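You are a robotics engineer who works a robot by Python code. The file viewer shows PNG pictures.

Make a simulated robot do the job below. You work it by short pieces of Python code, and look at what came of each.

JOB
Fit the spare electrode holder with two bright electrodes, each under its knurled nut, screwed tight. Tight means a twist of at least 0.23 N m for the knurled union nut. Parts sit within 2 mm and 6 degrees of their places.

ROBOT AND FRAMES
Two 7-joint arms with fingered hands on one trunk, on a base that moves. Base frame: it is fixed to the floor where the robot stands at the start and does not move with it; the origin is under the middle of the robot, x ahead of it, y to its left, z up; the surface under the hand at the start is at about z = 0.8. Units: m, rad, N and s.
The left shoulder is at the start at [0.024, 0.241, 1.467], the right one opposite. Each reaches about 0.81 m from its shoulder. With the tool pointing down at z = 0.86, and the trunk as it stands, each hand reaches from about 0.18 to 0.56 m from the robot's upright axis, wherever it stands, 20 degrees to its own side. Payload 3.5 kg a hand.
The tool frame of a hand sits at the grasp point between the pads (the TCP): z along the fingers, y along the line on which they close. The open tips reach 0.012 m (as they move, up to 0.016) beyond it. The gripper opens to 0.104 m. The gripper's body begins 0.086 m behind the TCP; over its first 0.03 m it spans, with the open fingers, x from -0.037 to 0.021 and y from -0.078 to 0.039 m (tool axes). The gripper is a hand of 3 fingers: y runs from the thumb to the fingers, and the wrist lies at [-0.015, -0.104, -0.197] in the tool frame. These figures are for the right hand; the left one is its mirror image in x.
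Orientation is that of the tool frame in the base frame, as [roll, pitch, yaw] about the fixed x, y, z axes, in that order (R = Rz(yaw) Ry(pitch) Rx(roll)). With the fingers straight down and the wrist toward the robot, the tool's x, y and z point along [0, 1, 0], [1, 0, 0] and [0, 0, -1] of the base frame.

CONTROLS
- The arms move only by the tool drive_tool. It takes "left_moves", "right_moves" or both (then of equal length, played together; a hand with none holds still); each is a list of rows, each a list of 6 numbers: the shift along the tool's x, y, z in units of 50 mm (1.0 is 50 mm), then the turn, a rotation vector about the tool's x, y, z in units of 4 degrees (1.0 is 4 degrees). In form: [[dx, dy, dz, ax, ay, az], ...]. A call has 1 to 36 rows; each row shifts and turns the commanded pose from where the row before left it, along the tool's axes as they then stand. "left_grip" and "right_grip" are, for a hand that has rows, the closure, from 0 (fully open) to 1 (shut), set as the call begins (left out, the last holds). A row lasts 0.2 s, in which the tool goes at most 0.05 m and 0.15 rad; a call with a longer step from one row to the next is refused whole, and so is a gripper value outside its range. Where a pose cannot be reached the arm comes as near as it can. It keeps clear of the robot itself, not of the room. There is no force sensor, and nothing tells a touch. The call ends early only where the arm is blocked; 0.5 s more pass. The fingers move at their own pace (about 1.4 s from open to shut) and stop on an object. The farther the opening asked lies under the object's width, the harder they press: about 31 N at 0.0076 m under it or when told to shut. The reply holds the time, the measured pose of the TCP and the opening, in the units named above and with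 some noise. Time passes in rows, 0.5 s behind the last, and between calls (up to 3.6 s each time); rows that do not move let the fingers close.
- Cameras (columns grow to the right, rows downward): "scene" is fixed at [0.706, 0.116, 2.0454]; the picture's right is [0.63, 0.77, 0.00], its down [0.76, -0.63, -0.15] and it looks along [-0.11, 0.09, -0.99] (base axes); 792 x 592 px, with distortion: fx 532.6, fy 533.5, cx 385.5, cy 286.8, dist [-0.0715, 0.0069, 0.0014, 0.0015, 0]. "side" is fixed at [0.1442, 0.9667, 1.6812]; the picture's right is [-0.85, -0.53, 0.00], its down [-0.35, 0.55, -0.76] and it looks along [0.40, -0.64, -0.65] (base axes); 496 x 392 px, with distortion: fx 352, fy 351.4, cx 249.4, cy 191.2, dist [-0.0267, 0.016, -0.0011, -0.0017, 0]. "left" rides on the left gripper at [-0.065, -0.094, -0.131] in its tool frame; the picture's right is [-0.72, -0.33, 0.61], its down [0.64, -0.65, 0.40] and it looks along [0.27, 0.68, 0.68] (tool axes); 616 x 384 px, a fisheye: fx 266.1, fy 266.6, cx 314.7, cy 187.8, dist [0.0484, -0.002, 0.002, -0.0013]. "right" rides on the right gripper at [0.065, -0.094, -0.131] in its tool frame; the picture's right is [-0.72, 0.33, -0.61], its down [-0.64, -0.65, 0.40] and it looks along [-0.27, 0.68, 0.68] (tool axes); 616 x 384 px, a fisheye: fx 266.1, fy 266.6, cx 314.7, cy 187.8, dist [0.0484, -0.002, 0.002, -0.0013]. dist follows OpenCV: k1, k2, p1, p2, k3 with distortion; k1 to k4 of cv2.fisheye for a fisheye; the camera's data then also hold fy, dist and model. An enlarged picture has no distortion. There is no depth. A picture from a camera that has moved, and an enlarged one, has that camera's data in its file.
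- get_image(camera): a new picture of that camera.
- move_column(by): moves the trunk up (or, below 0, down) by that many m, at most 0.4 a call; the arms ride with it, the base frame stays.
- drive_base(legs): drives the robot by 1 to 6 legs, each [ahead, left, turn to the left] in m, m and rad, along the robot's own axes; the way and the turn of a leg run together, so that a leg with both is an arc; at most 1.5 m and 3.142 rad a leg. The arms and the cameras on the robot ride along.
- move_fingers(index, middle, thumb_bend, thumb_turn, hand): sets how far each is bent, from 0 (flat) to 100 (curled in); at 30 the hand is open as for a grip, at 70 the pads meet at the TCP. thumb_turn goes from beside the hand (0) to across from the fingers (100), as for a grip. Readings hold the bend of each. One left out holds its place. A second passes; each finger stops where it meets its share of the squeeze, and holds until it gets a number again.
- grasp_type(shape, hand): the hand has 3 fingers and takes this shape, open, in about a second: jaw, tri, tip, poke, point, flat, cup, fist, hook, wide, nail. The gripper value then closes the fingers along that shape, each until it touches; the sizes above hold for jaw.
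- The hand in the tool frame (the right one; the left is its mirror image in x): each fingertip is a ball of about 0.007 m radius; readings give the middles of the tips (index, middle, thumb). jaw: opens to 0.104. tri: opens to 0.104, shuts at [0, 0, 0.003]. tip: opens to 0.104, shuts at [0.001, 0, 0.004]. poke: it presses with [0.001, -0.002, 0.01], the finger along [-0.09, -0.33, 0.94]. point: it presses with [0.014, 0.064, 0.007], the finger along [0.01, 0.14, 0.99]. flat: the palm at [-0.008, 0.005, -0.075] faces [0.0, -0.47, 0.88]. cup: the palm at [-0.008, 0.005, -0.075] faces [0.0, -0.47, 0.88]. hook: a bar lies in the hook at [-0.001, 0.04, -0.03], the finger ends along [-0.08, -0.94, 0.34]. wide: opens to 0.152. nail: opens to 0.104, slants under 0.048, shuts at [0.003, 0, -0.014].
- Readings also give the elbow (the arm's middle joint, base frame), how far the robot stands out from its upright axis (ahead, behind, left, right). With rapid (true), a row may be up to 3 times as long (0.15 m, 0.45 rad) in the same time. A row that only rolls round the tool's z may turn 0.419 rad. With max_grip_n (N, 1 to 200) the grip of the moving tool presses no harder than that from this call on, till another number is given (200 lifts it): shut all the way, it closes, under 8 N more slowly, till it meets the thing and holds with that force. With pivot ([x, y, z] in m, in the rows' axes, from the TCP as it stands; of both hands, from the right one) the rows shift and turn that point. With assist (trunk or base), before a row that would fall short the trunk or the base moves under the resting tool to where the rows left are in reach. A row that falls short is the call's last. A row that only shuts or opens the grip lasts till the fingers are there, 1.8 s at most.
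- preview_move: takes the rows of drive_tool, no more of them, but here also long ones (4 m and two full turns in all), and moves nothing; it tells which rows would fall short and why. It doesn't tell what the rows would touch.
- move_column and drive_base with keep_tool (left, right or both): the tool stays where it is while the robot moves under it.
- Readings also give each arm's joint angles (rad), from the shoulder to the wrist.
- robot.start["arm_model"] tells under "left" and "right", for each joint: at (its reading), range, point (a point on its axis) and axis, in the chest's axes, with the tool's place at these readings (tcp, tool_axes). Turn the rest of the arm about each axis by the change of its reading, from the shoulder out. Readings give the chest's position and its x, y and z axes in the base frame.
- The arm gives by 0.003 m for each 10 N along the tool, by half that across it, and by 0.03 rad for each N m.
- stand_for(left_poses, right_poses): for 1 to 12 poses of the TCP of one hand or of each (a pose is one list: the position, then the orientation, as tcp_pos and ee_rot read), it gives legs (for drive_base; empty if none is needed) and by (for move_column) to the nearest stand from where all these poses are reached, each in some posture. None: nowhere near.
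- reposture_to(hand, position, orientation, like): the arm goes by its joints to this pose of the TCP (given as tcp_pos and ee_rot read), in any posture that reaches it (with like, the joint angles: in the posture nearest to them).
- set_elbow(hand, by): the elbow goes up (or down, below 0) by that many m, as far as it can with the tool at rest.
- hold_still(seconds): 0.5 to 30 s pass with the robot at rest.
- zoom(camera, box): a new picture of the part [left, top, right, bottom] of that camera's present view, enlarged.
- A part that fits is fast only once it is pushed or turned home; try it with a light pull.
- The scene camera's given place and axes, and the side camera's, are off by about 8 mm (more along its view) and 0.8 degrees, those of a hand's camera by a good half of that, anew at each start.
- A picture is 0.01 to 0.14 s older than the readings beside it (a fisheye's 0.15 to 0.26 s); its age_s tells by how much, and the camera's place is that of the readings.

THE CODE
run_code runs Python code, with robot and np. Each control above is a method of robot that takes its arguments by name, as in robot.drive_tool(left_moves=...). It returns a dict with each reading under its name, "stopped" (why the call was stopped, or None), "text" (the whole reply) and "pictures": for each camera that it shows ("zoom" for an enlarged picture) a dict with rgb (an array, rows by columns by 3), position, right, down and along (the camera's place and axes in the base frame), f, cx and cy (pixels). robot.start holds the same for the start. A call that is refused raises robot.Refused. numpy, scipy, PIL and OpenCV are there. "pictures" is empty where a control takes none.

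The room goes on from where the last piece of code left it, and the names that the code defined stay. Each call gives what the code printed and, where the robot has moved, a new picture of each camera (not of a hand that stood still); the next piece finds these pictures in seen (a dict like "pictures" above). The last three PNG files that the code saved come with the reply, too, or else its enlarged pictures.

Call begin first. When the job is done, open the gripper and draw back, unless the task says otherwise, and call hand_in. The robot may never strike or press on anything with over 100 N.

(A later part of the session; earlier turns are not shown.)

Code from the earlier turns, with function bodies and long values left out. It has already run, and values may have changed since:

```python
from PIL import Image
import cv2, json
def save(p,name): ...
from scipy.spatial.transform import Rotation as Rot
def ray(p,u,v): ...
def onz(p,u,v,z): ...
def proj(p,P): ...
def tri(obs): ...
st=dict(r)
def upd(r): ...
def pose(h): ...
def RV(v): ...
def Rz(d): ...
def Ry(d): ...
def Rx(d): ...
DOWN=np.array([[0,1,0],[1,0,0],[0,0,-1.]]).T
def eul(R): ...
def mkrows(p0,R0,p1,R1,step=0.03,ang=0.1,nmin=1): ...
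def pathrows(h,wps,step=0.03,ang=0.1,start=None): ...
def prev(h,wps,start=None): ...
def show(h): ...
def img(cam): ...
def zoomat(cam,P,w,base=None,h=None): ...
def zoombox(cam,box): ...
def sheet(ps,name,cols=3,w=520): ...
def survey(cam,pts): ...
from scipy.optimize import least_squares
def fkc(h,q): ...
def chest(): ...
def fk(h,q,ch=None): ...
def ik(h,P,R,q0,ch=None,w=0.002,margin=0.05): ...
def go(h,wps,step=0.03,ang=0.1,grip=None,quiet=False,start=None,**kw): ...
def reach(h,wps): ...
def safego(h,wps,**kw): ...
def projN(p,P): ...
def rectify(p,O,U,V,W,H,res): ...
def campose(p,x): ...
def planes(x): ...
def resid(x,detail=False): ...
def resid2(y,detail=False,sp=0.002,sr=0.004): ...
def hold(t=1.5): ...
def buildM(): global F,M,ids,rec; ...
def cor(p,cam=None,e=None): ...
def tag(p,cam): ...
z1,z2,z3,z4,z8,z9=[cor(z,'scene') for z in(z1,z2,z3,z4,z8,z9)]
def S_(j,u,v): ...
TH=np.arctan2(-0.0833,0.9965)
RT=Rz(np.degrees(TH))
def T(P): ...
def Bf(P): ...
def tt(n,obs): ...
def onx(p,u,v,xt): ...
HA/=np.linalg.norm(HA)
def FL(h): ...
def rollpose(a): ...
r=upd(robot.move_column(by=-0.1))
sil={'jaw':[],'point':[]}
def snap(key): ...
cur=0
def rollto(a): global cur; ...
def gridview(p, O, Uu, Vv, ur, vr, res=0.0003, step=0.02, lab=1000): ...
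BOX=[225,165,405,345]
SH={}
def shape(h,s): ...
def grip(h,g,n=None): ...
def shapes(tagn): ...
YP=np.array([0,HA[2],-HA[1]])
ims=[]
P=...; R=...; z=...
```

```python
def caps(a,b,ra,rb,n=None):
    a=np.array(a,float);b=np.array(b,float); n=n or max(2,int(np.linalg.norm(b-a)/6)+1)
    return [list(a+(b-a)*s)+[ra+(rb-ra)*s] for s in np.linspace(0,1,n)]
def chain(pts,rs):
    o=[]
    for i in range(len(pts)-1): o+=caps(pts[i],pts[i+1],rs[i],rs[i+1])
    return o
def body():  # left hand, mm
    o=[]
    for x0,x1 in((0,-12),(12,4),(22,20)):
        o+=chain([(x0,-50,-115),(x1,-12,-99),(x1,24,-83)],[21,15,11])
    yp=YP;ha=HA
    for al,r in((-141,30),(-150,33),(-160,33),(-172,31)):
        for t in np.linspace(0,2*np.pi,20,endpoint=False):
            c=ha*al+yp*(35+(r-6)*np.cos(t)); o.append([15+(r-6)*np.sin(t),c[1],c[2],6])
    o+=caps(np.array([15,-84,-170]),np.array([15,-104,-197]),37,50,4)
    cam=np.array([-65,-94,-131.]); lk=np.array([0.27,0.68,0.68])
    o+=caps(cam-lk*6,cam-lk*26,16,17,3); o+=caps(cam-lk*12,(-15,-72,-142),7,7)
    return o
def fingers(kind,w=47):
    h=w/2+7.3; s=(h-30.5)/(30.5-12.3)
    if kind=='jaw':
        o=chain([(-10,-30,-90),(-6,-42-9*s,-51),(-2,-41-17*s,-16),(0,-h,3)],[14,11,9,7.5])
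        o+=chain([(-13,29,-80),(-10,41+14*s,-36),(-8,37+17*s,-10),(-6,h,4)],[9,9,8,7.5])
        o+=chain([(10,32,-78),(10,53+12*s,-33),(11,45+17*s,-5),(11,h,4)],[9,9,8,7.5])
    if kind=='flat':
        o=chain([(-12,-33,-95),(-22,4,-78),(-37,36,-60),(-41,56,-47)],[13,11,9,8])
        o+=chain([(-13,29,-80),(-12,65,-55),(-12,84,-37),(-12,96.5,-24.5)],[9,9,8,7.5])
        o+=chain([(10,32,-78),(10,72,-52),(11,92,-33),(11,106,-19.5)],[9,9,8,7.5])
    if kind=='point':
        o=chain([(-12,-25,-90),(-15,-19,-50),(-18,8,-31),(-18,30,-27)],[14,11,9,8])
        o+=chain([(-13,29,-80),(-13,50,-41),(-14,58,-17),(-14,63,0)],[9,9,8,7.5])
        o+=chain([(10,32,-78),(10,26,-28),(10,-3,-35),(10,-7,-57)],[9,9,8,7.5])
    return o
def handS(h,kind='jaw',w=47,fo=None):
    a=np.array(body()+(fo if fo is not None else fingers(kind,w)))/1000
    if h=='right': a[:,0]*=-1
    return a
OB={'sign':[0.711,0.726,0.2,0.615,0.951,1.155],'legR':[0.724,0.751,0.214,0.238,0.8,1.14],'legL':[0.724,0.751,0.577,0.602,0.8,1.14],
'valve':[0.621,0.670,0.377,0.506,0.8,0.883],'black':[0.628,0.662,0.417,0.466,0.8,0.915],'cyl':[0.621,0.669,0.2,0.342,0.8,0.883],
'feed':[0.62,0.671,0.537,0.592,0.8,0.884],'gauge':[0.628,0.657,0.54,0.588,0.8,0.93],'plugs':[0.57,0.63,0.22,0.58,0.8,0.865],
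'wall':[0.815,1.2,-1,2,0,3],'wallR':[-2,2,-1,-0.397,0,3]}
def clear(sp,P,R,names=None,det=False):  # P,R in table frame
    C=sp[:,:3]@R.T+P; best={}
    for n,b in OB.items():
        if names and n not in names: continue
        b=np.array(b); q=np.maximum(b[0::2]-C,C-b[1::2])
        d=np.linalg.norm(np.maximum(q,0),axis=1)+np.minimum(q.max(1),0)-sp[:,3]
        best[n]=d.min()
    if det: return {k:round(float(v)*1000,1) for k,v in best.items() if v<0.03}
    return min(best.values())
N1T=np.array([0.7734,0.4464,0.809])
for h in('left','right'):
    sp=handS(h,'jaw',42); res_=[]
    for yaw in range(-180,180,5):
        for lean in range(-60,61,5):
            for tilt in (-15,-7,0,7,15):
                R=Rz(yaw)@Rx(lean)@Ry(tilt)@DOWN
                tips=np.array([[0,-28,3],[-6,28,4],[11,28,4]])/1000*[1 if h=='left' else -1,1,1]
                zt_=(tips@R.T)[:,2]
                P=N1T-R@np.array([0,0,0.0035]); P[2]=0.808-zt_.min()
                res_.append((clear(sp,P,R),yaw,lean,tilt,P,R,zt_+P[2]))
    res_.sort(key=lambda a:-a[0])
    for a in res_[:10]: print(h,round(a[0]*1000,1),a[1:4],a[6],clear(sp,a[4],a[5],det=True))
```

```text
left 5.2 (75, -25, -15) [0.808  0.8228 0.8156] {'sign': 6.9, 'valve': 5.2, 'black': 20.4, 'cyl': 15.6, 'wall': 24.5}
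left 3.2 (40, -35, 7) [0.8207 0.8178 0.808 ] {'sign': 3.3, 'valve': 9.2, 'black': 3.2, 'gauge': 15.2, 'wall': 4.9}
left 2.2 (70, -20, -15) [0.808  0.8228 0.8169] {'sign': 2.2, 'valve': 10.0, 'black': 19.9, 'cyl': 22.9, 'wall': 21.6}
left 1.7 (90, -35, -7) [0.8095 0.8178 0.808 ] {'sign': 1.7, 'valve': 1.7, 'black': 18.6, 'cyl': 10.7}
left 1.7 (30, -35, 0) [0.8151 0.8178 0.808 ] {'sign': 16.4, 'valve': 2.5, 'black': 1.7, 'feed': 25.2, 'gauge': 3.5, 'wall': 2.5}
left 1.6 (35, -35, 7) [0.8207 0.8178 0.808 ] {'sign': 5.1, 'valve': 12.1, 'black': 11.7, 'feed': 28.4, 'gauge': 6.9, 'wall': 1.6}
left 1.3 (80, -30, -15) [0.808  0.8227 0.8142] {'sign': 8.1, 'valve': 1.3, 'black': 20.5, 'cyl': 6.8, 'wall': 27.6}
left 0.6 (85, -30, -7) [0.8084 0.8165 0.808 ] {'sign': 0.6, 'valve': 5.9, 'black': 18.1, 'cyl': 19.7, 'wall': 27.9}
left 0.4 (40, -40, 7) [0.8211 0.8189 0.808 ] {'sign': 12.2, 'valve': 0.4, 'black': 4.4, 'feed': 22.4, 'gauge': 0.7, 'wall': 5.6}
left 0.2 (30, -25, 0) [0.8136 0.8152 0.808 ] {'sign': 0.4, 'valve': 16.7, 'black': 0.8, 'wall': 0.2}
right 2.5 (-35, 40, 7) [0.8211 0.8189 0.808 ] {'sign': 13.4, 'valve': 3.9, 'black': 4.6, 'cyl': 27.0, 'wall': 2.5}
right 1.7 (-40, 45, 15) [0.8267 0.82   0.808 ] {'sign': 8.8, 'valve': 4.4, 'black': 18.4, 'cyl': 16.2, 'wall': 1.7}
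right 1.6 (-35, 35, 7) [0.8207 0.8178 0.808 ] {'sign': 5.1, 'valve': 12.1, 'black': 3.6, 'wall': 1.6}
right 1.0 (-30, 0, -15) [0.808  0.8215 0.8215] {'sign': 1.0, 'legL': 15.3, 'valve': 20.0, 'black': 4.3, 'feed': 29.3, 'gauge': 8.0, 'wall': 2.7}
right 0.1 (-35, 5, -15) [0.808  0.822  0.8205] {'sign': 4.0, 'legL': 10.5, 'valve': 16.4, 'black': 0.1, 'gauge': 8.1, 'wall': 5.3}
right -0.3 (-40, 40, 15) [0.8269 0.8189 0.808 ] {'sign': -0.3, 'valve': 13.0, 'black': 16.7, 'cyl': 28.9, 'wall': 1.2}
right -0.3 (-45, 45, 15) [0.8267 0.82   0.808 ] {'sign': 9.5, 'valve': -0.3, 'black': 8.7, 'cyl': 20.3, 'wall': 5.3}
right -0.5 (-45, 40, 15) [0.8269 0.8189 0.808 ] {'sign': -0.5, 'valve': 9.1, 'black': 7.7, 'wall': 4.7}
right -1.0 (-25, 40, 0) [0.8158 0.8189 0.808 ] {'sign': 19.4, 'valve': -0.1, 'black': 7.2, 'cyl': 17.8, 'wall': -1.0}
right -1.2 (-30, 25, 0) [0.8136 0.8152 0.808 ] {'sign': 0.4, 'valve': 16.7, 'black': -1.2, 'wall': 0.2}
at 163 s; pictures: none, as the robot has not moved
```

```python
def TP(P,R=None): return (Bf(P),RT@R if R is not None else None)
def basepose():
    x,y_,h=st['robot x, y, heading']; p=T([x,y_,0]); return np.array([p[0],p[1],np.degrees(h-TH)])
def driveto(x,y_,hd,**kw):
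    X,Y,H=st['robot x, y, heading']; g=Bf([x,y_,0]); dth=np.radians(hd)+TH-H
    d=Rz(-np.degrees(H))@(g-[X,Y,0])
    legs=[]
    if np.hypot(d[0],d[1])>0.003: legs.append([float(d[0]),float(d[1]),0])
    if abs(dth)>0.01: legs.append([0,0,float(dth)])
    r=upd(robot.drive_base(legs=legs,**kw))
    ex=[l for l in r['text'].split('\n') if l.split(':')[0] not in r]
    hold(1.0); print('base',basepose(),ex,st['stands out'])
safego('left',[([0.40,0.36,1.08],Rz(-20)@DOWN)],grip=0.0)
safego('right',[([0.33,-0.05,1.10],Rz(0)@DOWN)])
driveto(-0.01,0.36,0)
r=upd(robot.move_column(by=-0.08)); hold(1); print(st['chest position'],st['chest axes'],basepose(),st['stands out'])
show('left');show('right')
```

```text
left p [0.3994 0.3606 1.0806] z [ 0.0005  0.003  -1.    ] y [ 0.9388 -0.3446 -0.0006] w 0.1002 q [0.878, 0.846, -1.047, 2.183, 0.691, -1.332, 0.822] elb [0.176, 0.6556, 1.2329]
  err mm [ 0.6 -0.6 -0.6] deg [-0.1731  0.0271  0.1564]
right hand would fall short: row 3 (row 3: joint 4 at its end (1 is at the shoulder); short by 0.013 m and 0.035 rad; the last pose is in reach with the trunk moved by 0.05 m; with assist the robot looks for a place from which the rows are in reach)
base [-0.0119  0.3564 -0.149 ] [] [0.508, 0.24, 0.522, 0.452]
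[0.0437, 0.3559, 1.2868] [[0.9938, -0.0855, -0.0717], [0.0857, 0.9963, 0.0], [0.0714, -0.0061, 0.9974]] [-0.0119  0.3564 -0.149 ] [0.508, 0.24, 0.505, 0.422]
left p [0.4589 0.4773 1.0008] z [-0.001   0.0016 -1.    ] y [ 0.9048 -0.4258 -0.0016] w 0.1002 q [0.684, 0.749, -0.782, 2.232, 0.623, -1.471, 0.686] elb [0.2523, 0.768, 1.1021]
right p [ 0.3155 -0.0258  0.9223] z [-0.0015  0.0029 -1.    ] y [ 0.9082 -0.4185 -0.0026] w 0.104 q [-0.312, 0.38, 0.237, 2.405, 0.206, -1.454, 0.436] elb [-0.0431, 0.0025, 1.0172]
at 173 s; pictures: scene, right, left, side
```

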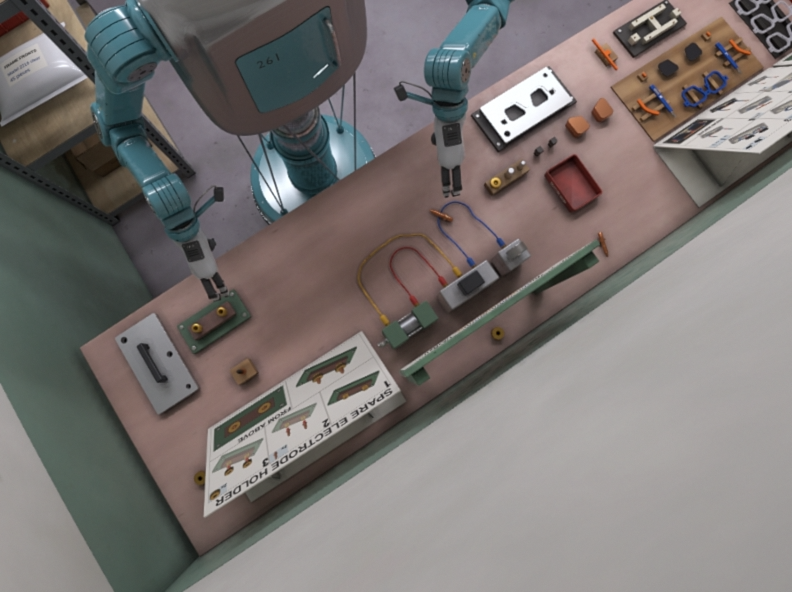

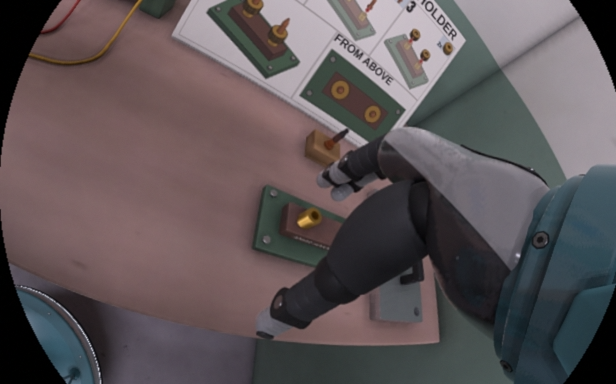

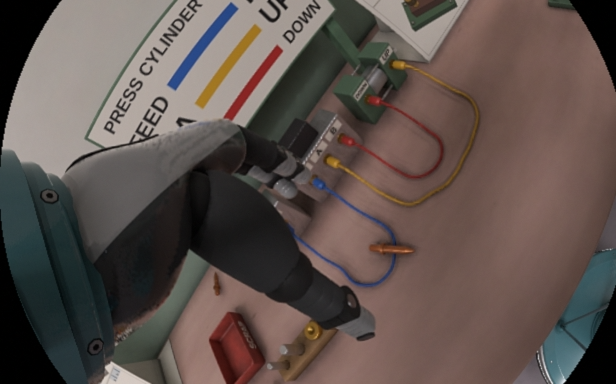

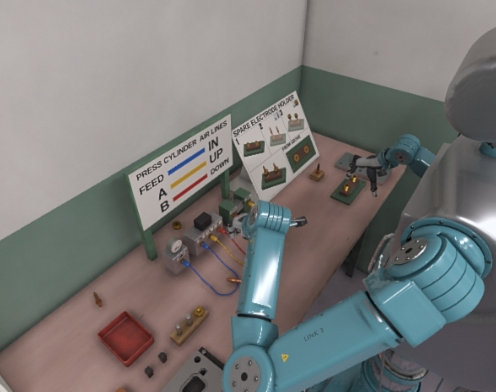

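```python
cmd={}
def sync(h=None):
    for k in ([h] if h else ['left','right']): cmd[k]=pose(k)
sync()
class Fail(Exception): pass
def mv(h,wps,step=0.03,ang=0.1,grip=None,blend=0.4,settle=0.6,quiet=False,check=True,**kw):
    # waypoints in table frame
    w=[(Bf(p),None if R is None else RT@R) for p,R in wps]
    p,R=cmd[h]; w2=[]
    for q,Q in w:
        R=R if Q is None else Q; w2.append((q,R))
    rows=pathrows(h,w2,step,ang,cmd[h])
    if check:
        pr=rows if len(rows)<=36 else pathrows(h,w2,0.1,0.3,cmd[h])
        if len(pr)<=36:
            t=robot.preview_move(**{h+'_moves':pr})['text']
            if not t.startswith('every row'): raise Fail(t.split('\n')[0])
    for i in range(0,len(rows),36):
        a={h+'_moves':rows[i:i+36]}
        if grip is not None: a[h+'_grip']=grip
        a.update(kw)
        r=upd(robot.drive_tool(**a))
        extra=[l for l in r['text'].split('\n') if l.split(':')[0] not in r]
        if extra: print('NOTE:',extra)
        if r.get('stopped') or any('short' in l for l in extra):
            sync(h); raise Fail('stopped')
    if settle: hold(settle)
    q,Q=w2[-1]; p,R=pose(h)
    e=p-q; er=Rot.from_matrix(R@Q.T).as_rotvec()
    cmd[h]=(q+blend*e,RV(blend*er)@Q)
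    if not quiet: print(h,'T',T(p),'dev mm',np.round(T(e)*1000,1),'deg',np.round(np.degrees(T(er)),2),'w',st[h+'_width'],'q',st[h+'_joint angles'],'elbT',T(st[h+'_elbow']))
def tpose(h): 
    p,R=pose(h); return T(p),RT.T@R
def cpose(h):
    p,R=cmd[h]; return T(p),RT.T@R
mv('right',[([0.42,0.04,1.04],Rz(-5)@Ry(-30)@DOWN)])
E1=np.array([0.4593,0.4939,0.81])
mv('left',[(E1+[0,0,0.09],Rz(-56)@DOWN)])
zl=zoomat('left',Bf(E1+[0.007,0.005,0]),110); zs=zoombox('side',[215,260,257,302])
```

```text
right T [0.4198 0.0417 1.0396] dev mm [-0.2  1.7 -0.4] deg [0.13 0.16 0.16] w 0.104 q [-0.159, 0.421, 0.161, 2.47, 0.18, -1.098, 0.333] elbT [-0.0034 -0.0113  1.0147]
left T [0.459  0.4953 0.9018] dev mm [-0.3  1.4  1.8] deg [-0.07  0.16  0.29] w 0.1002 q [0.733, 0.688, -0.929, 1.717, 1.052, -0.997, -0.223] elbT [0.1988 0.7696 1.102 ]
at 178 s; pictures: scene, right, left, side, 371_zoom.png, 372_zoom.png
```

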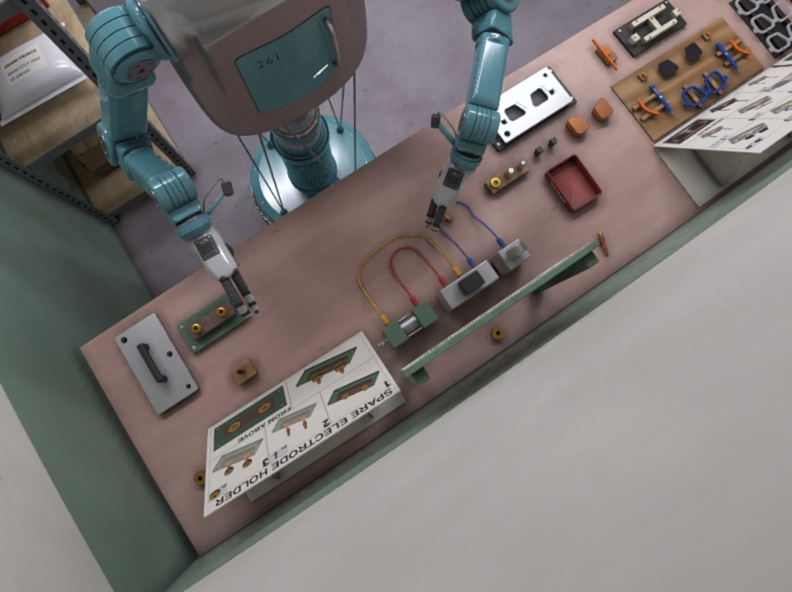

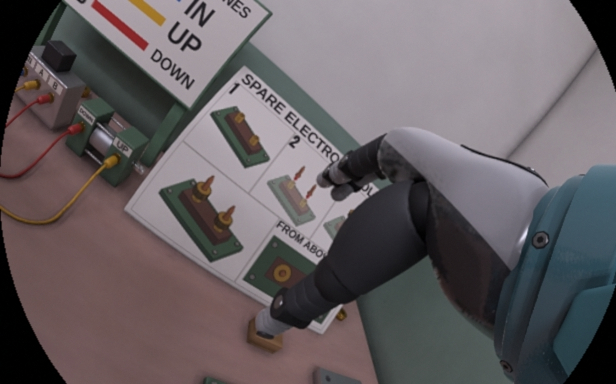

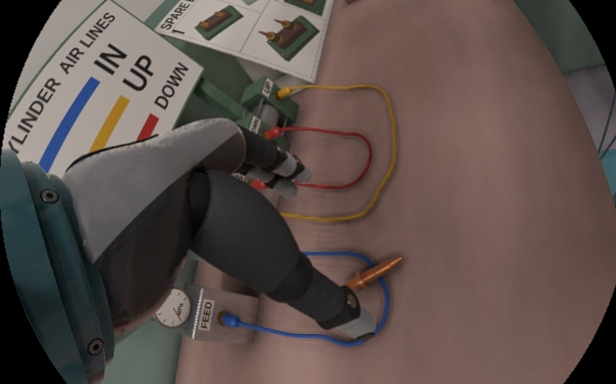

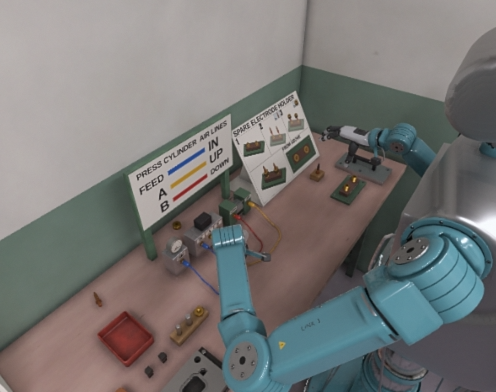

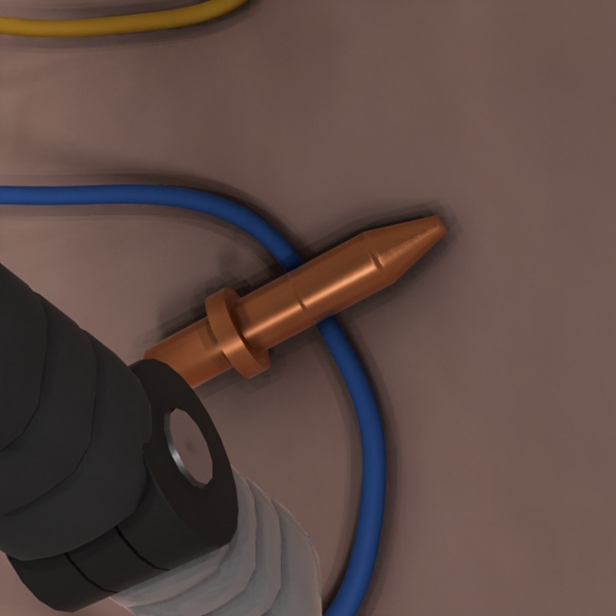

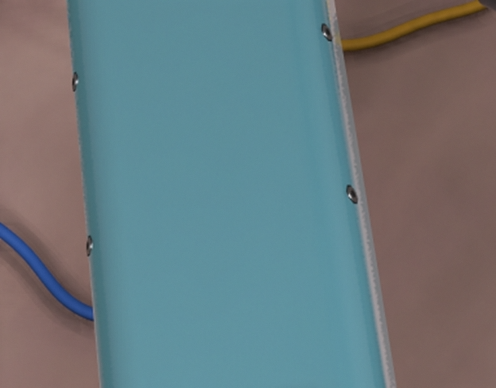

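```python
mv('left',[(E1+[0.035,0.0,0.06],Rz(-56)@Rx(0)@DOWN)])
zl2=zoomat('left',Bf(E1+[0.007,0.005,0]),130)
mv('left',[(E1+[0.03,-0.02,0.07],Rz(-40)@Rx(-30)@Ry(-15)@DOWN)])
zl3=zoomat('left',Bf(E1+[0.007,0.005,0]),130)
mv('left',[(E1+[0.0,0.03,0.05],Rz(-40)@Ry(-15)@DOWN)])
zl4=zoomat('left',Bf(E1+[0.007,0.005,0]),130)
```

```text
left T [0.4929 0.4931 0.8709] dev mm [-1.4 -0.8  0.9] deg [-0.16  0.17  0.06] w 0.1002 q [0.768, 0.583, -0.944, 1.48, 1.1, -0.934, -0.375] elbT [0.2172 0.746  1.0952]
left T [0.49   0.4731 0.8775] dev mm [ 0.7 -0.8 -2.5] deg [ 0.35 -0.08 -0.05] w 0.1002 q [0.559, 0.564, -0.698, 1.367, 1.543, -0.749, -0.401] elbT [0.1788 0.7454 1.0597]
left T [0.4606 0.5238 0.8614] dev mm [ 1.3 -0.1  1.4] deg [ 0.01 -0.07  0.27] w 0.1002 q [0.358, 0.731, -0.712, 1.756, 0.799, -0.593, -0.082] elbT [0.1229 0.7857 1.0668]
at 184 s; pictures: scene, left, side, 378_zoom.png, 383_zoom.png, 388_zoom.png
```

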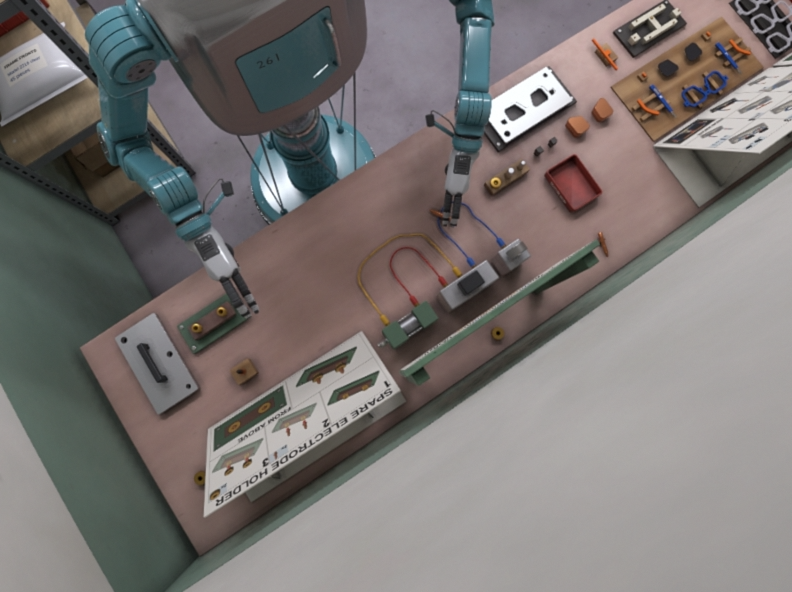

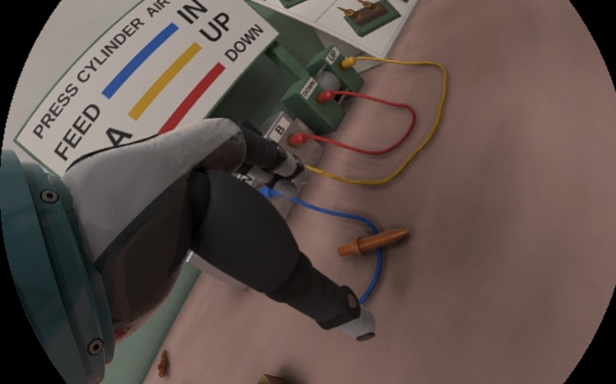

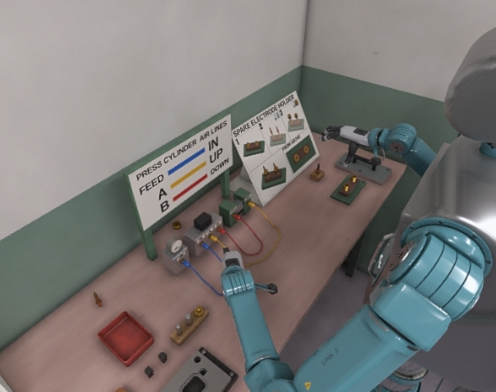

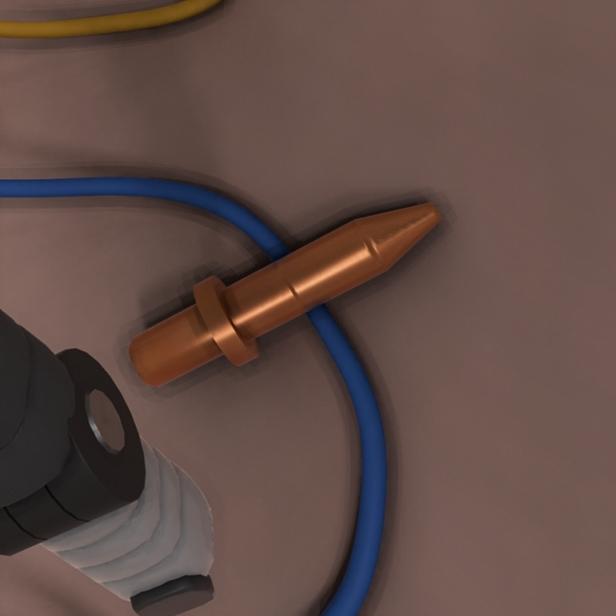

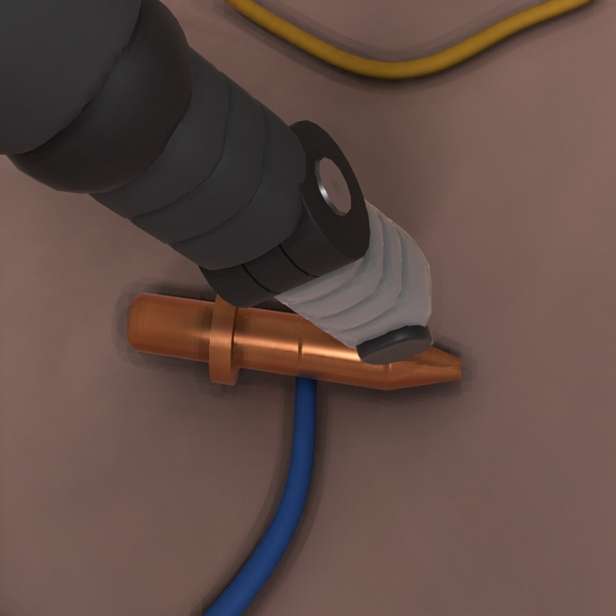

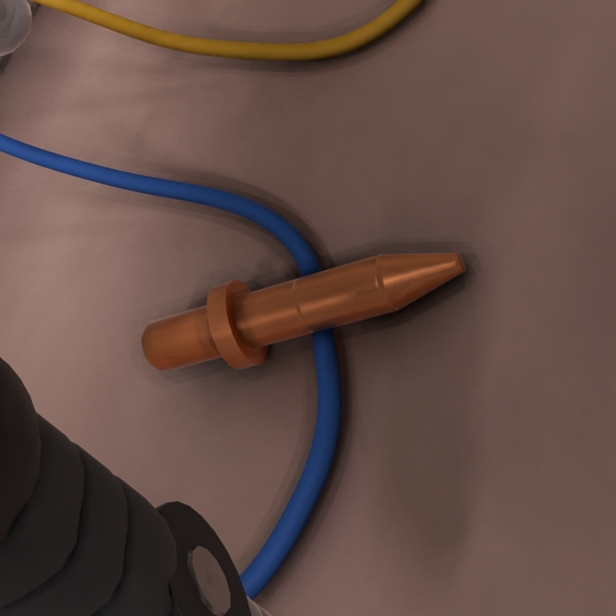

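```python
def perp(a):
    a=a/np.linalg.norm(a); b=np.cross(a,[0,0,1.] if abs(a[2])<0.9 else [1.,0,0]); b/=np.linalg.norm(b); return b,np.cross(a,b)
ANG=np.linspace(0,2*np.pi,40,endpoint=False)
def circ(c,a,r):
    b1,b2=perp(a); return c+r*(np.cos(ANG)[:,None]*b1+np.sin(ANG)[:,None]*b2)
def hulls(p,c,a,segs):
    out=[]
    for seg in segs:
        pts=np.vstack([circ(c+a*s_,a,r_) for s_,r_ in seg]); uv,_=projN(p,pts)
        out.append(cv2.convexHull(uv.astype(np.float32)))
    return out
def sdist(hs,pts):
    return np.array([max(cv2.pointPolygonTest(h_,(float(u),float(v)),True) for h_ in hs) for u,v in pts])
def overlay(p,items,marks=()):
    im=p['rgb'].copy()
    for c,a,segs in items:
        for h_ in hulls(p,c,a,segs): cv2.polylines(im,[np.round(h_*16).astype(np.int32)],True,(0,255,0),1,cv2.LINE_AA,4)
    for u,v in marks: cv2.circle(im,(int(round(u)),int(round(v))),1,(0,255,255),-1)
    return im
def cmask(p,kind='cu',sthr=0.5):
    a=cv2.GaussianBlur(p['rgb'],(0,0),0.8).astype(np.float32); r,g,b=a[...,0],a[...,1],a[...,2]
    s_=(r-b)/(r+8); gg=(g-b)/(r-b+1e-3)
    m=(s_>sthr)&(gg>0.1)&(gg<0.52) if kind=='cu' else (s_>sthr)&(gg>=0.45)&(gg<0.95)
    m=cv2.morphologyEx(m.astype(np.uint8),cv2.MORPH_OPEN,np.ones((3,3)))
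    return cv2.morphologyEx(m,cv2.MORPH_CLOSE,np.ones((7,7)))
def cpts(p,kind='cu',sthr=0.5,n=90,near=None):
    m=cmask(p,kind,sthr); cs,_=cv2.findContours(m,cv2.RETR_EXTERNAL,cv2.CHAIN_APPROX_NONE)
    cs=[c[:,0] for c in cs if cv2.contourArea(c)>150]
    P=np.vstack(cs).astype(float)
    if near is not None: P=P[np.abs(sdist(hulls(p,*near[:3]),P))<near[3]]
    return P[np.linspace(0,len(P)-1,min(n,len(P))).astype(int)]
def esegs(d):  # s measured from collar underside toward the tip
    Lb,rb,rc,tc,rs,Lc,L,rt=d
    return [[(-Lb,rb-0.0008),(-Lb+0.0015,rb),(0,rb)],[(0,rc),(tc,rc)],[(tc,rs),(Lc,rs),(L,rt)]]
ED=np.array([0.016,0.005,0.008,0.0035,0.005,0.032,0.044,0.0015])
def fitrev(ps,pts,c0,a0,segf,dims,freed=False,shift=0.0,fixaxis=False):
    b1,b2=perp(a0); n=len(ps)
    def un(x):
        a=a0+(0 if fixaxis else x[3]*b1+x[4]*b2); a=a/np.linalg.norm(a)
        return c0+x[:3],a,(dims+x[5:5+len(dims)] if freed else dims),x[-3*n:].reshape(n,3)
    def f(x):
        c,a,d,sh=un(x); o=[]
        for p,P,s_ in zip(ps,pts,sh):
            k=np.linalg.norm(c-p['position'])/p['f']*1000
            o.append((sdist(hulls(p,c+s_*(shift>0),a,segf(d)),P)-0.5)*k)
        return np.r_[np.concatenate(o),sh.ravel()/(shift or 1e-3)*0.3,x[3:5]*0.01]
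    x0=np.zeros(5+(len(dims) if freed else 0)+3*n)
    def jac(x):
        f0=f(x); J=np.zeros((len(f0),len(x)))
        for i in range(len(x)):
            h_=2e-3 if i in(3,4) else 3e-5; xx=x.copy(); xx[i]+=h_; J[:,i]=(f(xx)-f0)/h_
        return J
    sc_=np.ones(len(x0))*1e-3; sc_[3:5]=0.03
    for fs in (1.0,0.12):
        s_=least_squares(f,x0,jac=jac,loss='cauchy',f_scale=fs,x_scale=sc_,max_nfev=30); x0=s_.x
    return (*un(x0),float(np.median(np.abs(s_.fun))))
ps=[zl,zl2,zl3,zl4]; pts=[cpts(p) for p in ps]
tip=tri([(zl,442,224),(zl2,436,213),(zl3,461,368),(zl4,461,263)]); butt=tri([(zl2,143,363),(zl3,131,322),(zl4,154,346)]); print(T(tip[0]),tip[1],T(butt[0]),butt[1])
a0=tip[0]-butt[0]; print(np.linalg.norm(a0)); a0/=np.linalg.norm(a0)
c,a,d,sh,e=fitrev(ps,pts,butt[0]+a0*0.016,a0,esegs,ED,True,0.001)
print(T(c),T(a),d*1000,sh*1000,e)
sheet([overlay(p,[(c+s_,a,esegs(d))],P) for p,P,s_ in zip(ps,pts,sh)],'a.png',cols=2,w=616)
```

```text
[0.4387 0.4867 0.804 ] [0.0006, 0.0003, 0.0005, 0.0007] [0.4927 0.5166 0.8093] [0.0005, 0.0011, 0.001]
0.06197871124605048
[0.3682 0.5413 0.9783] [-0.8641 -0.4928 -0.1027] [2.8162 0.5316 0.8652 0.4707 0.5337 3.6702 5.0733 0.1793] [[ -1.4779  -7.9972  27.6449]
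 [ 28.3777 -12.3064  -0.0058]
 [ 32.8269  -0.0036  -1.7791]
 [-25.4876   9.9152 -35.6855]] 0.0181958724059616
at 184 s; pictures: a.png
```

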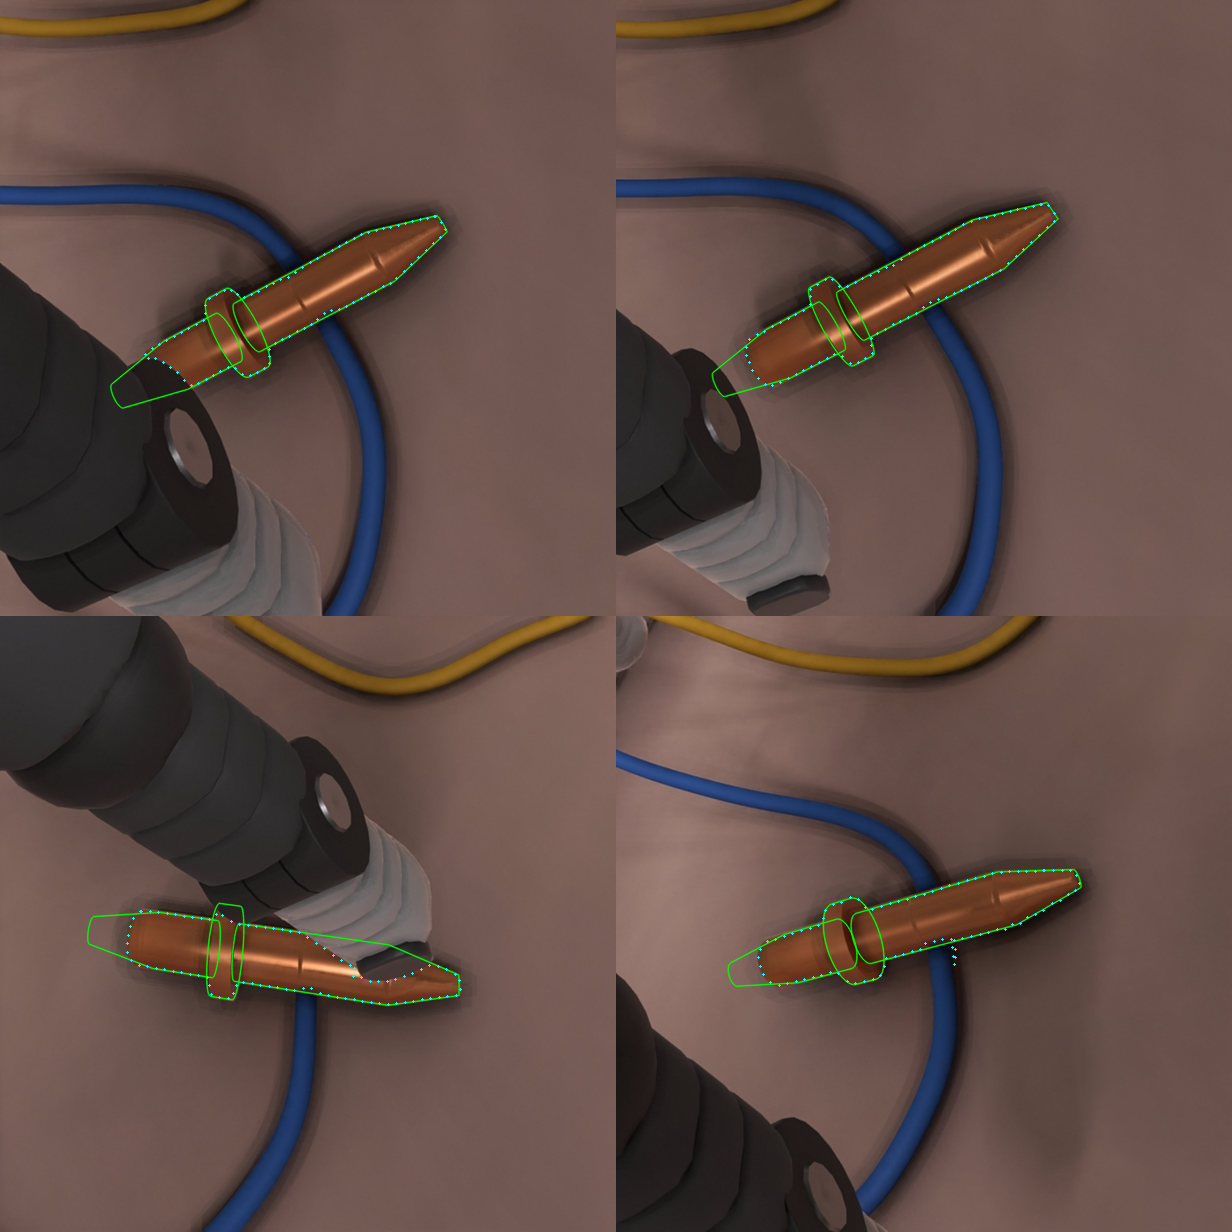

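```python
def fitrev(ps,pts,c0,a0,segf,dims,freed=False,shift=0.0,fixaxis=False,fss=(1.0,0.15)):
    b1,b2=perp(a0); n=len(ps); ks=[np.linalg.norm(c0-p['position'])/p['f']*1000 for p in ps]
    def un(x):
        a=a0+(0 if fixaxis else x[3]*b1+x[4]*b2); a=a/np.linalg.norm(a)
        return c0+x[:3],a,(dims+x[5:5+len(dims)] if freed else dims),(x[-3*n:].reshape(n,3) if shift else np.zeros((n,3)))
    def raw(x):
        c,a,d,sh=un(x)
        return np.concatenate([(sdist(hulls(p,c+s_,a,segf(d)),P)-0.5)*k for p,P,s_,k in zip(ps,pts,sh,ks)])
    x0=np.zeros(5+(len(dims) if freed else 0)+(3*n if shift else 0))
    sc_=np.ones(len(x0))*1e-3; sc_[3:5]=0.03
    for fs in fss:
        def f(x):
            r=raw(x); r=np.sign(r)*fs*np.sqrt(np.log1p((r/fs)**2))
            return np.r_[r,un(x)[3].ravel()/(shift or 1e-3)*0.4,x[3:5]*0.1,x[:3]*1.0]
        def jac(x):
            f0=f(x); J=np.zeros((len(f0),len(x)))
            for i in range(len(x)):
                h_=1e-3 if i in(3,4) else 1.5e-5; xx=x.copy(); xx[i]+=h_; J[:,i]=(f(xx)-f0)/h_
            return J
        x0=least_squares(f,x0,jac=jac,x_scale=sc_,max_nfev=30).x
    return (*un(x0),float(np.median(np.abs(raw(x0)))))
c,a,d,sh,e=fitrev(ps,pts,butt[0]+a0*0.016,a0,esegs,ED,True,0.001)
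print(T(c),T(a),d*1000,sh*1000,e)
sheet([overlay(p,[(c+s_,a,esegs(d))],P) for p,P,s_ in zip(ps,pts,sh)],'a.png',cols=2,w=500)
```

```text
[0.476  0.5094 0.8117] [-0.8646 -0.4922 -0.1009] [16.4035  4.6471  7.5519  4.0526  4.7067 31.866  44.397   1.5539] [[ 0.0015  0.4104  0.0336]
 [ 0.152  -0.1148  0.3885]
 [ 0.7204  0.2373  0.6782]
 [-0.9069 -0.5117 -1.0281]] 0.07658294383543723
at 184 s; pictures: a.png
```

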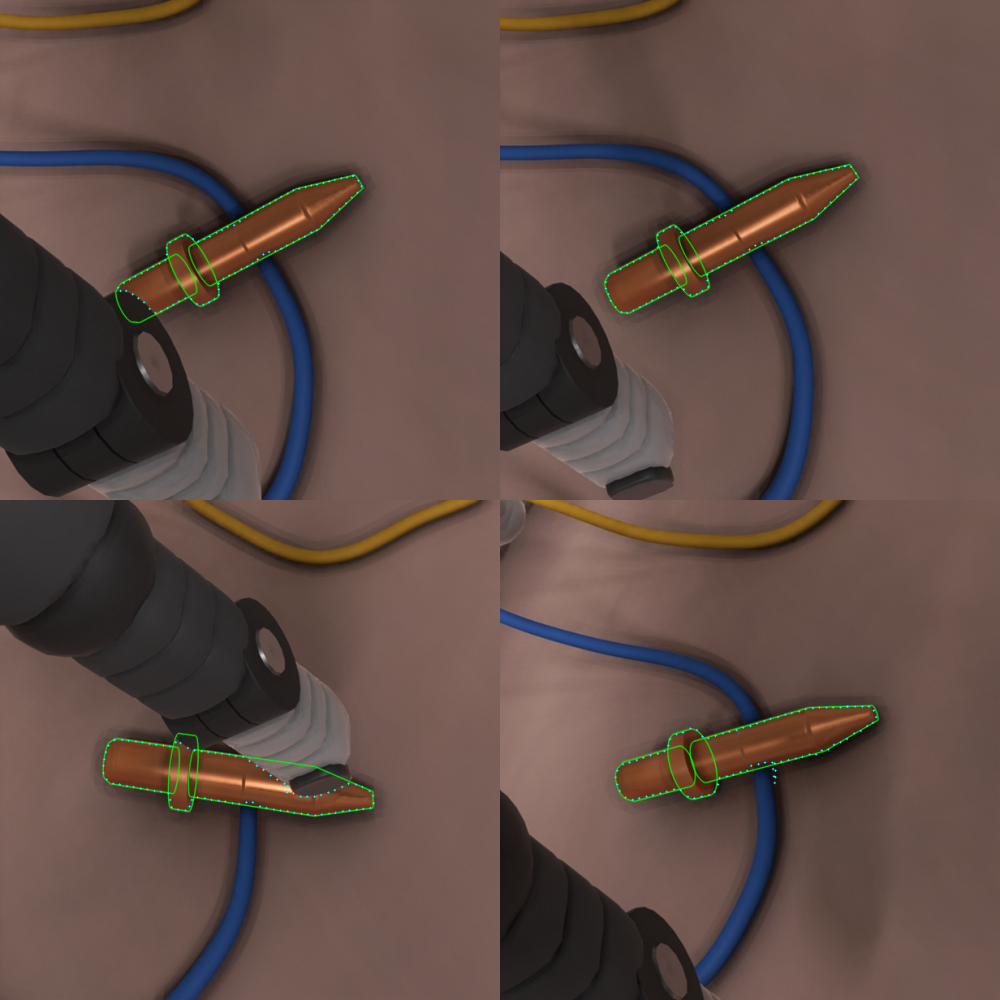

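```python
ED=d*1.02
def efit_table(p,cT,hd,zt=0.8):
    # electrode lying on table: fit x,y,heading
    P=cpts(p); k=np.linalg.norm(Bf(cT)-p['position'])/p['f']*1000
    def un(x): return Bf([cT[0]+x[0],cT[1]+x[1],zt+ED[2]*np.cos(0.101)]),RT@Rz(hd+x[2]*1000)@np.array([np.cos(0.101),0,-np.sin(0.101)])
    x=np.zeros(3)
    for fs in(2,0.3):
        f=lambda x:(sdist(hulls(p,*un(x),esegs(ED)),P)-0.5)*k
        def jac(x):
            f0=f(x); return np.array([(f(x+np.eye(3)[i]*2e-5)-f0)/2e-5 for i in range(3)]).T
        x=least_squares(f,x,jac=jac,loss='cauchy',f_scale=fs,x_scale=1e-3).x
    c,a=un(x); return T(c),T(a),hd+x[2]*1000,float(np.median(np.abs(f(x)))),overlay(p,[(c,a,esegs(ED))],P)
for p in (zl,zl2,zl3,zl4,z1):
    print(efit_table(p,[0.478,0.508,0.808],-150)[:4])
def egrasp(cT,hd,s=0.0225,lam=7):
    R=Rz(hd+90)@Rx(lam)@DOWN
    ax=Rz(hd)@np.array([1.,0,0]); P=np.array([cT[0],cT[1],0])+ax*s
    tips=np.array([[-0.006,0,0.004],[0.011,0,0.004],[0,0,0.003]])@R.T
    P-= (R@[0,0,0.004])*[1,1,0]; P[2]=0.8+0.0075-tips[:,2].min()
    return P,R
G,GR=egrasp([0.4785,0.5085],-150.3); print(G)
mv('left',[(G+[0,0,0.03],GR)],grip=0.62,step=0.015)
zl5=zoomat('left',Bf(E1+[0.007,0.005,0]),140); o=efit_table(zl5,[0.478,0.508,0.808],-150); print(o[:4]); Image.fromarray(o[4]).save('a.png')
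```

```text
(array([0.4782, 0.5093, 0.8077]), array([-0.864 , -0.4932, -0.1008]), np.float64(-150.28088873413103), 0.058136274050273405)
(array([0.4782, 0.5087, 0.8077]), array([-0.8643, -0.4927, -0.1008]), np.float64(-150.3167824635985), 0.07378846263597602)
(array([0.4789, 0.5087, 0.8077]), array([-0.8654, -0.4908, -0.1008]), np.float64(-150.44023626168763), 0.10978028597054362)
(array([0.4782, 0.5078, 0.8077]), array([-0.8656, -0.4904, -0.1008]), np.float64(-150.46518075501098), 0.11299591196969755)
(array([0.4777, 0.5056, 0.8077]), array([-0.86  , -0.5002, -0.1008]), np.float64(-149.8145264290666), 0.31204735946969453)
[0.4585 0.4971 0.8122]
left T [0.4588 0.4967 0.8421] dev mm [ 0.3 -0.4 -0.1] deg [-0.1  -0.11 -0.07] w 0.039 q [0.627, 0.637, -0.942, 1.625, 0.923, -0.86, -0.384] elbT [0.1836 0.7599 1.0755]
(array([0.4783, 0.508 , 0.8077]), array([-0.8654, -0.4909, -0.1008]), np.float64(-150.43457607768525), 0.08475179883908893)
at 186 s; pictures: scene, left, side, a.png
```

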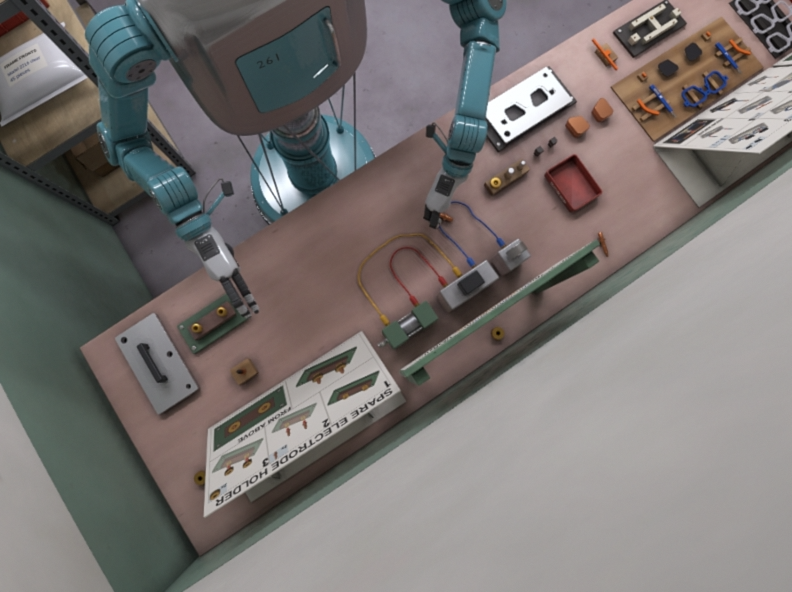

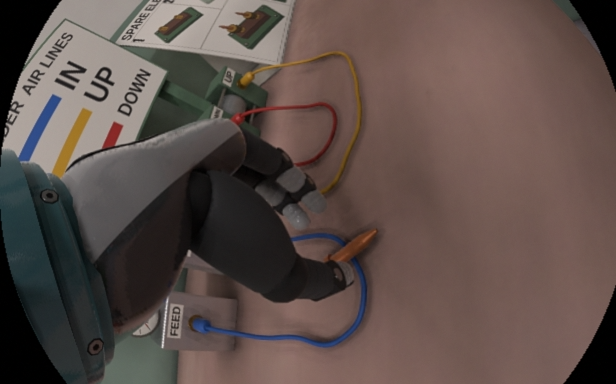

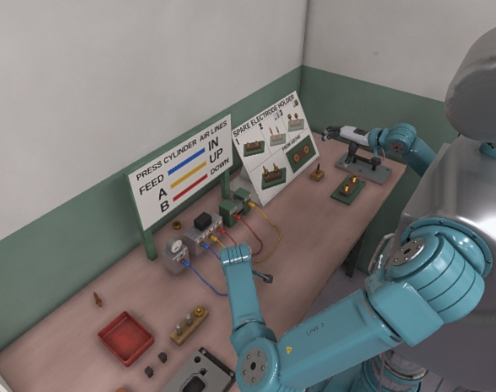

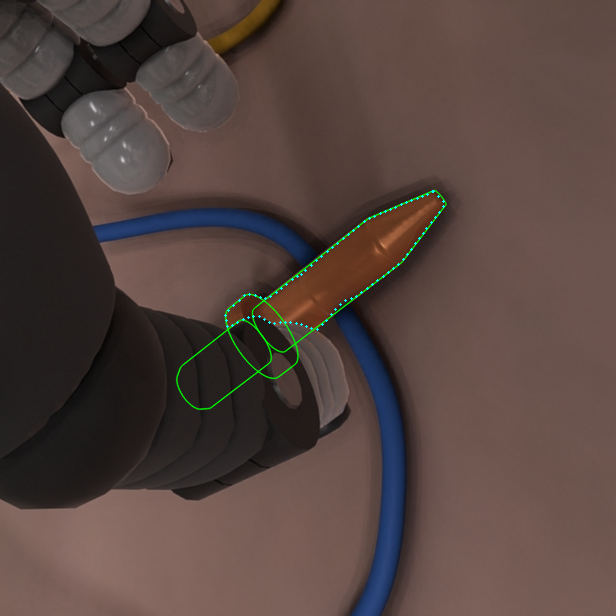

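```python
mv('left',[(G+[0,0,0.008],GR)],step=0.008,grip=0.7)
za_=zoomat('left',Bf(E1+[0.007,0.005,0]),140)
for dz in(0.004,0.0015,0.0):
    mv('left',[(G+[0,0,dz],GR)],step=0.003,blend=0); print(st['left_fingertips'])
zb_=zoomat('left',Bf(E1+[0.007,0.005,0]),140)
```

```text
left T [0.4583 0.4975 0.8187] dev mm [-0.2  0.4 -1.5] deg [-0.1  -0.11 -0.07] w 0.0291 q [0.606, 0.614, -0.955, 1.56, 0.922, -0.805, -0.424] elbT [0.181  0.7512 1.068 ]
left T [0.4597 0.4974 0.816 ] dev mm [ 1.1  0.3 -0.2] deg [-0.1  -0.11 -0.07] w 0.0291 q [0.604, 0.607, -0.958, 1.546, 0.923, -0.798, -0.433] elbT [0.183  0.7469 1.0658]
[[-0.0066, 0.0227, 0.0039], [0.011, 0.0226, 0.0037], [0.0011, -0.0224, 0.0029]]
left T [0.4584 0.4976 0.8131] dev mm [-0.1  0.5 -0.6] deg [-0.1  -0.11 -0.07] w 0.029 q [0.602, 0.604, -0.958, 1.536, 0.923, -0.791, -0.438] elbT [0.1816 0.7493 1.0705]
[[-0.0066, 0.0227, 0.0039], [0.011, 0.0226, 0.0037], [0.0011, -0.0224, 0.0029]]
left T [0.4577 0.4982 0.8131] dev mm [-0.8  1.   0.9] deg [-0.13 -0.19  0.15] w 0.0329 q [0.599, 0.604, -0.958, 1.538, 0.922, -0.785, -0.438] elbT [0.1794 0.7533 1.0702]
[[-0.006, 0.0215, 0.0045], [0.011, 0.0226, 0.0037], [-0.0002, -0.0235, 0.0015]]
at 191 s; pictures: scene, left, side, 400_zoom.png, 411_zoom.png
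```

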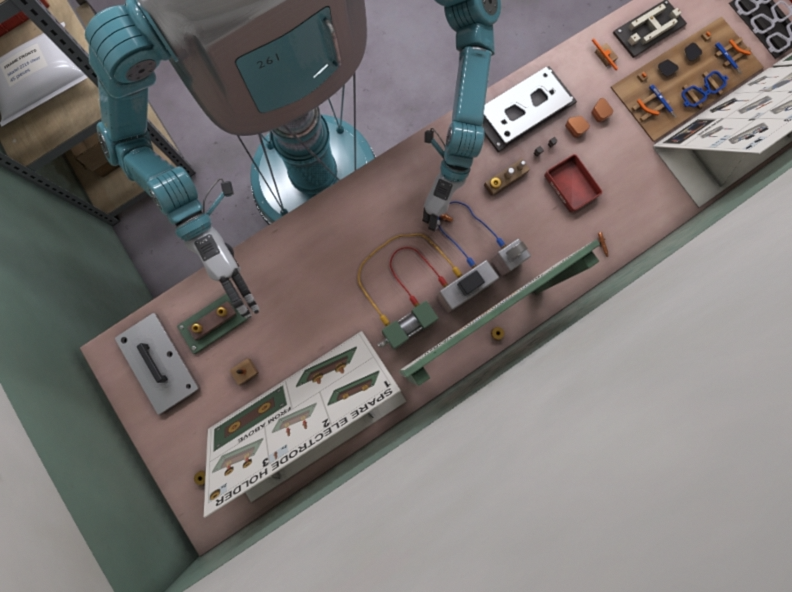

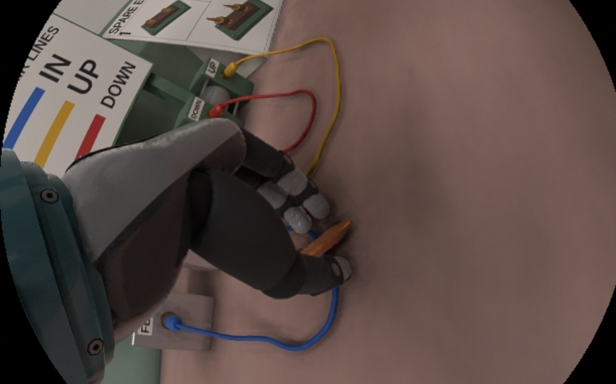

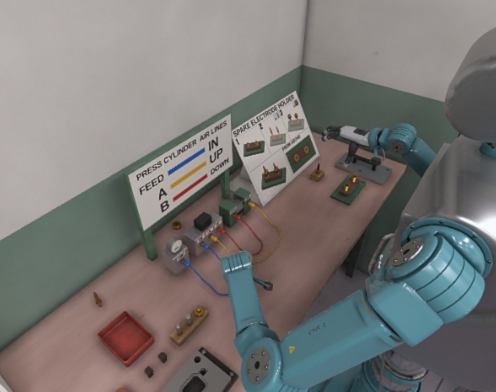

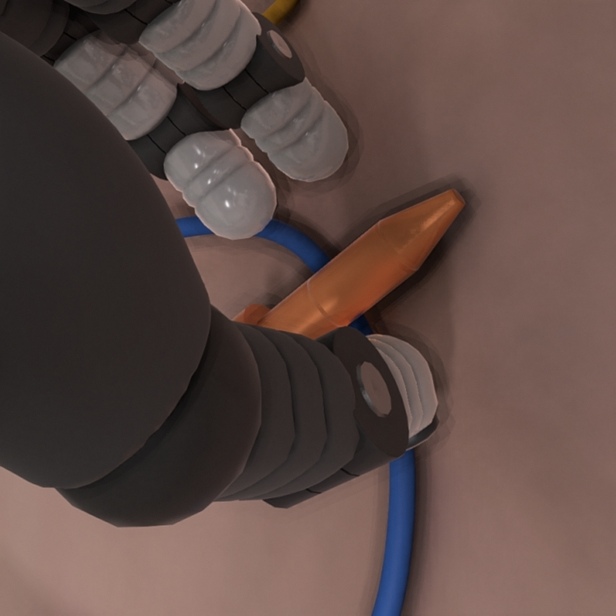

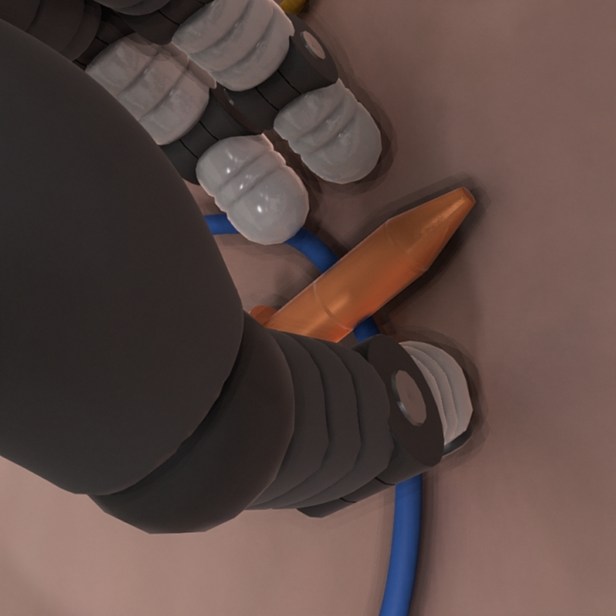

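```python
mv('left',[(G+[0,0,-0.0005],GR)],step=0.003,blend=0)
grip('left',1.0,12); hold(0.6); print(st['left_width'],st['left_fingertips'],st['left_bend'])
za_=zoomat('left',Bf(E1+[0.007,0.005,0]),140)
mv('left',[(G+[0,0,0.025],GR)],step=0.006); print(st['left_fingertips'])
zb_=zoomat('left',pose('left')[0],140)
```

```text
left T [0.4577 0.4981 0.8134] dev mm [-0.8  0.9  1.7] deg [-0.36 -0.13 -0.1 ] w 0.0297 q [0.6, 0.604, -0.958, 1.534, 0.93, -0.785, -0.445] elbT [0.1794 0.7533 1.0702]
0.0038 [[-0.0056, 0.0089, 0.0037], [0.0111, 0.0104, 0.0029], [-0.0003, -0.0112, 0.0029]] [68.0, 68.0, 68.0, 100.0]
left T [0.4567 0.4972 0.8366] dev mm [-1.9  0.1 -0.6] deg [-0.03 -0.01  0.06] w 0.0001 q [0.616, 0.632, -0.942, 1.614, 0.918, -0.846, -0.391] elbT [0.1811 0.7578 1.075 ]
[[-0.006, 0.0052, 0.0037], [0.0111, 0.0021, 0.0027], [0.0003, -0.0034, 0.0016]]
at 195 s; pictures: scene, left, side, 419_zoom.png, 424_zoom.png
```

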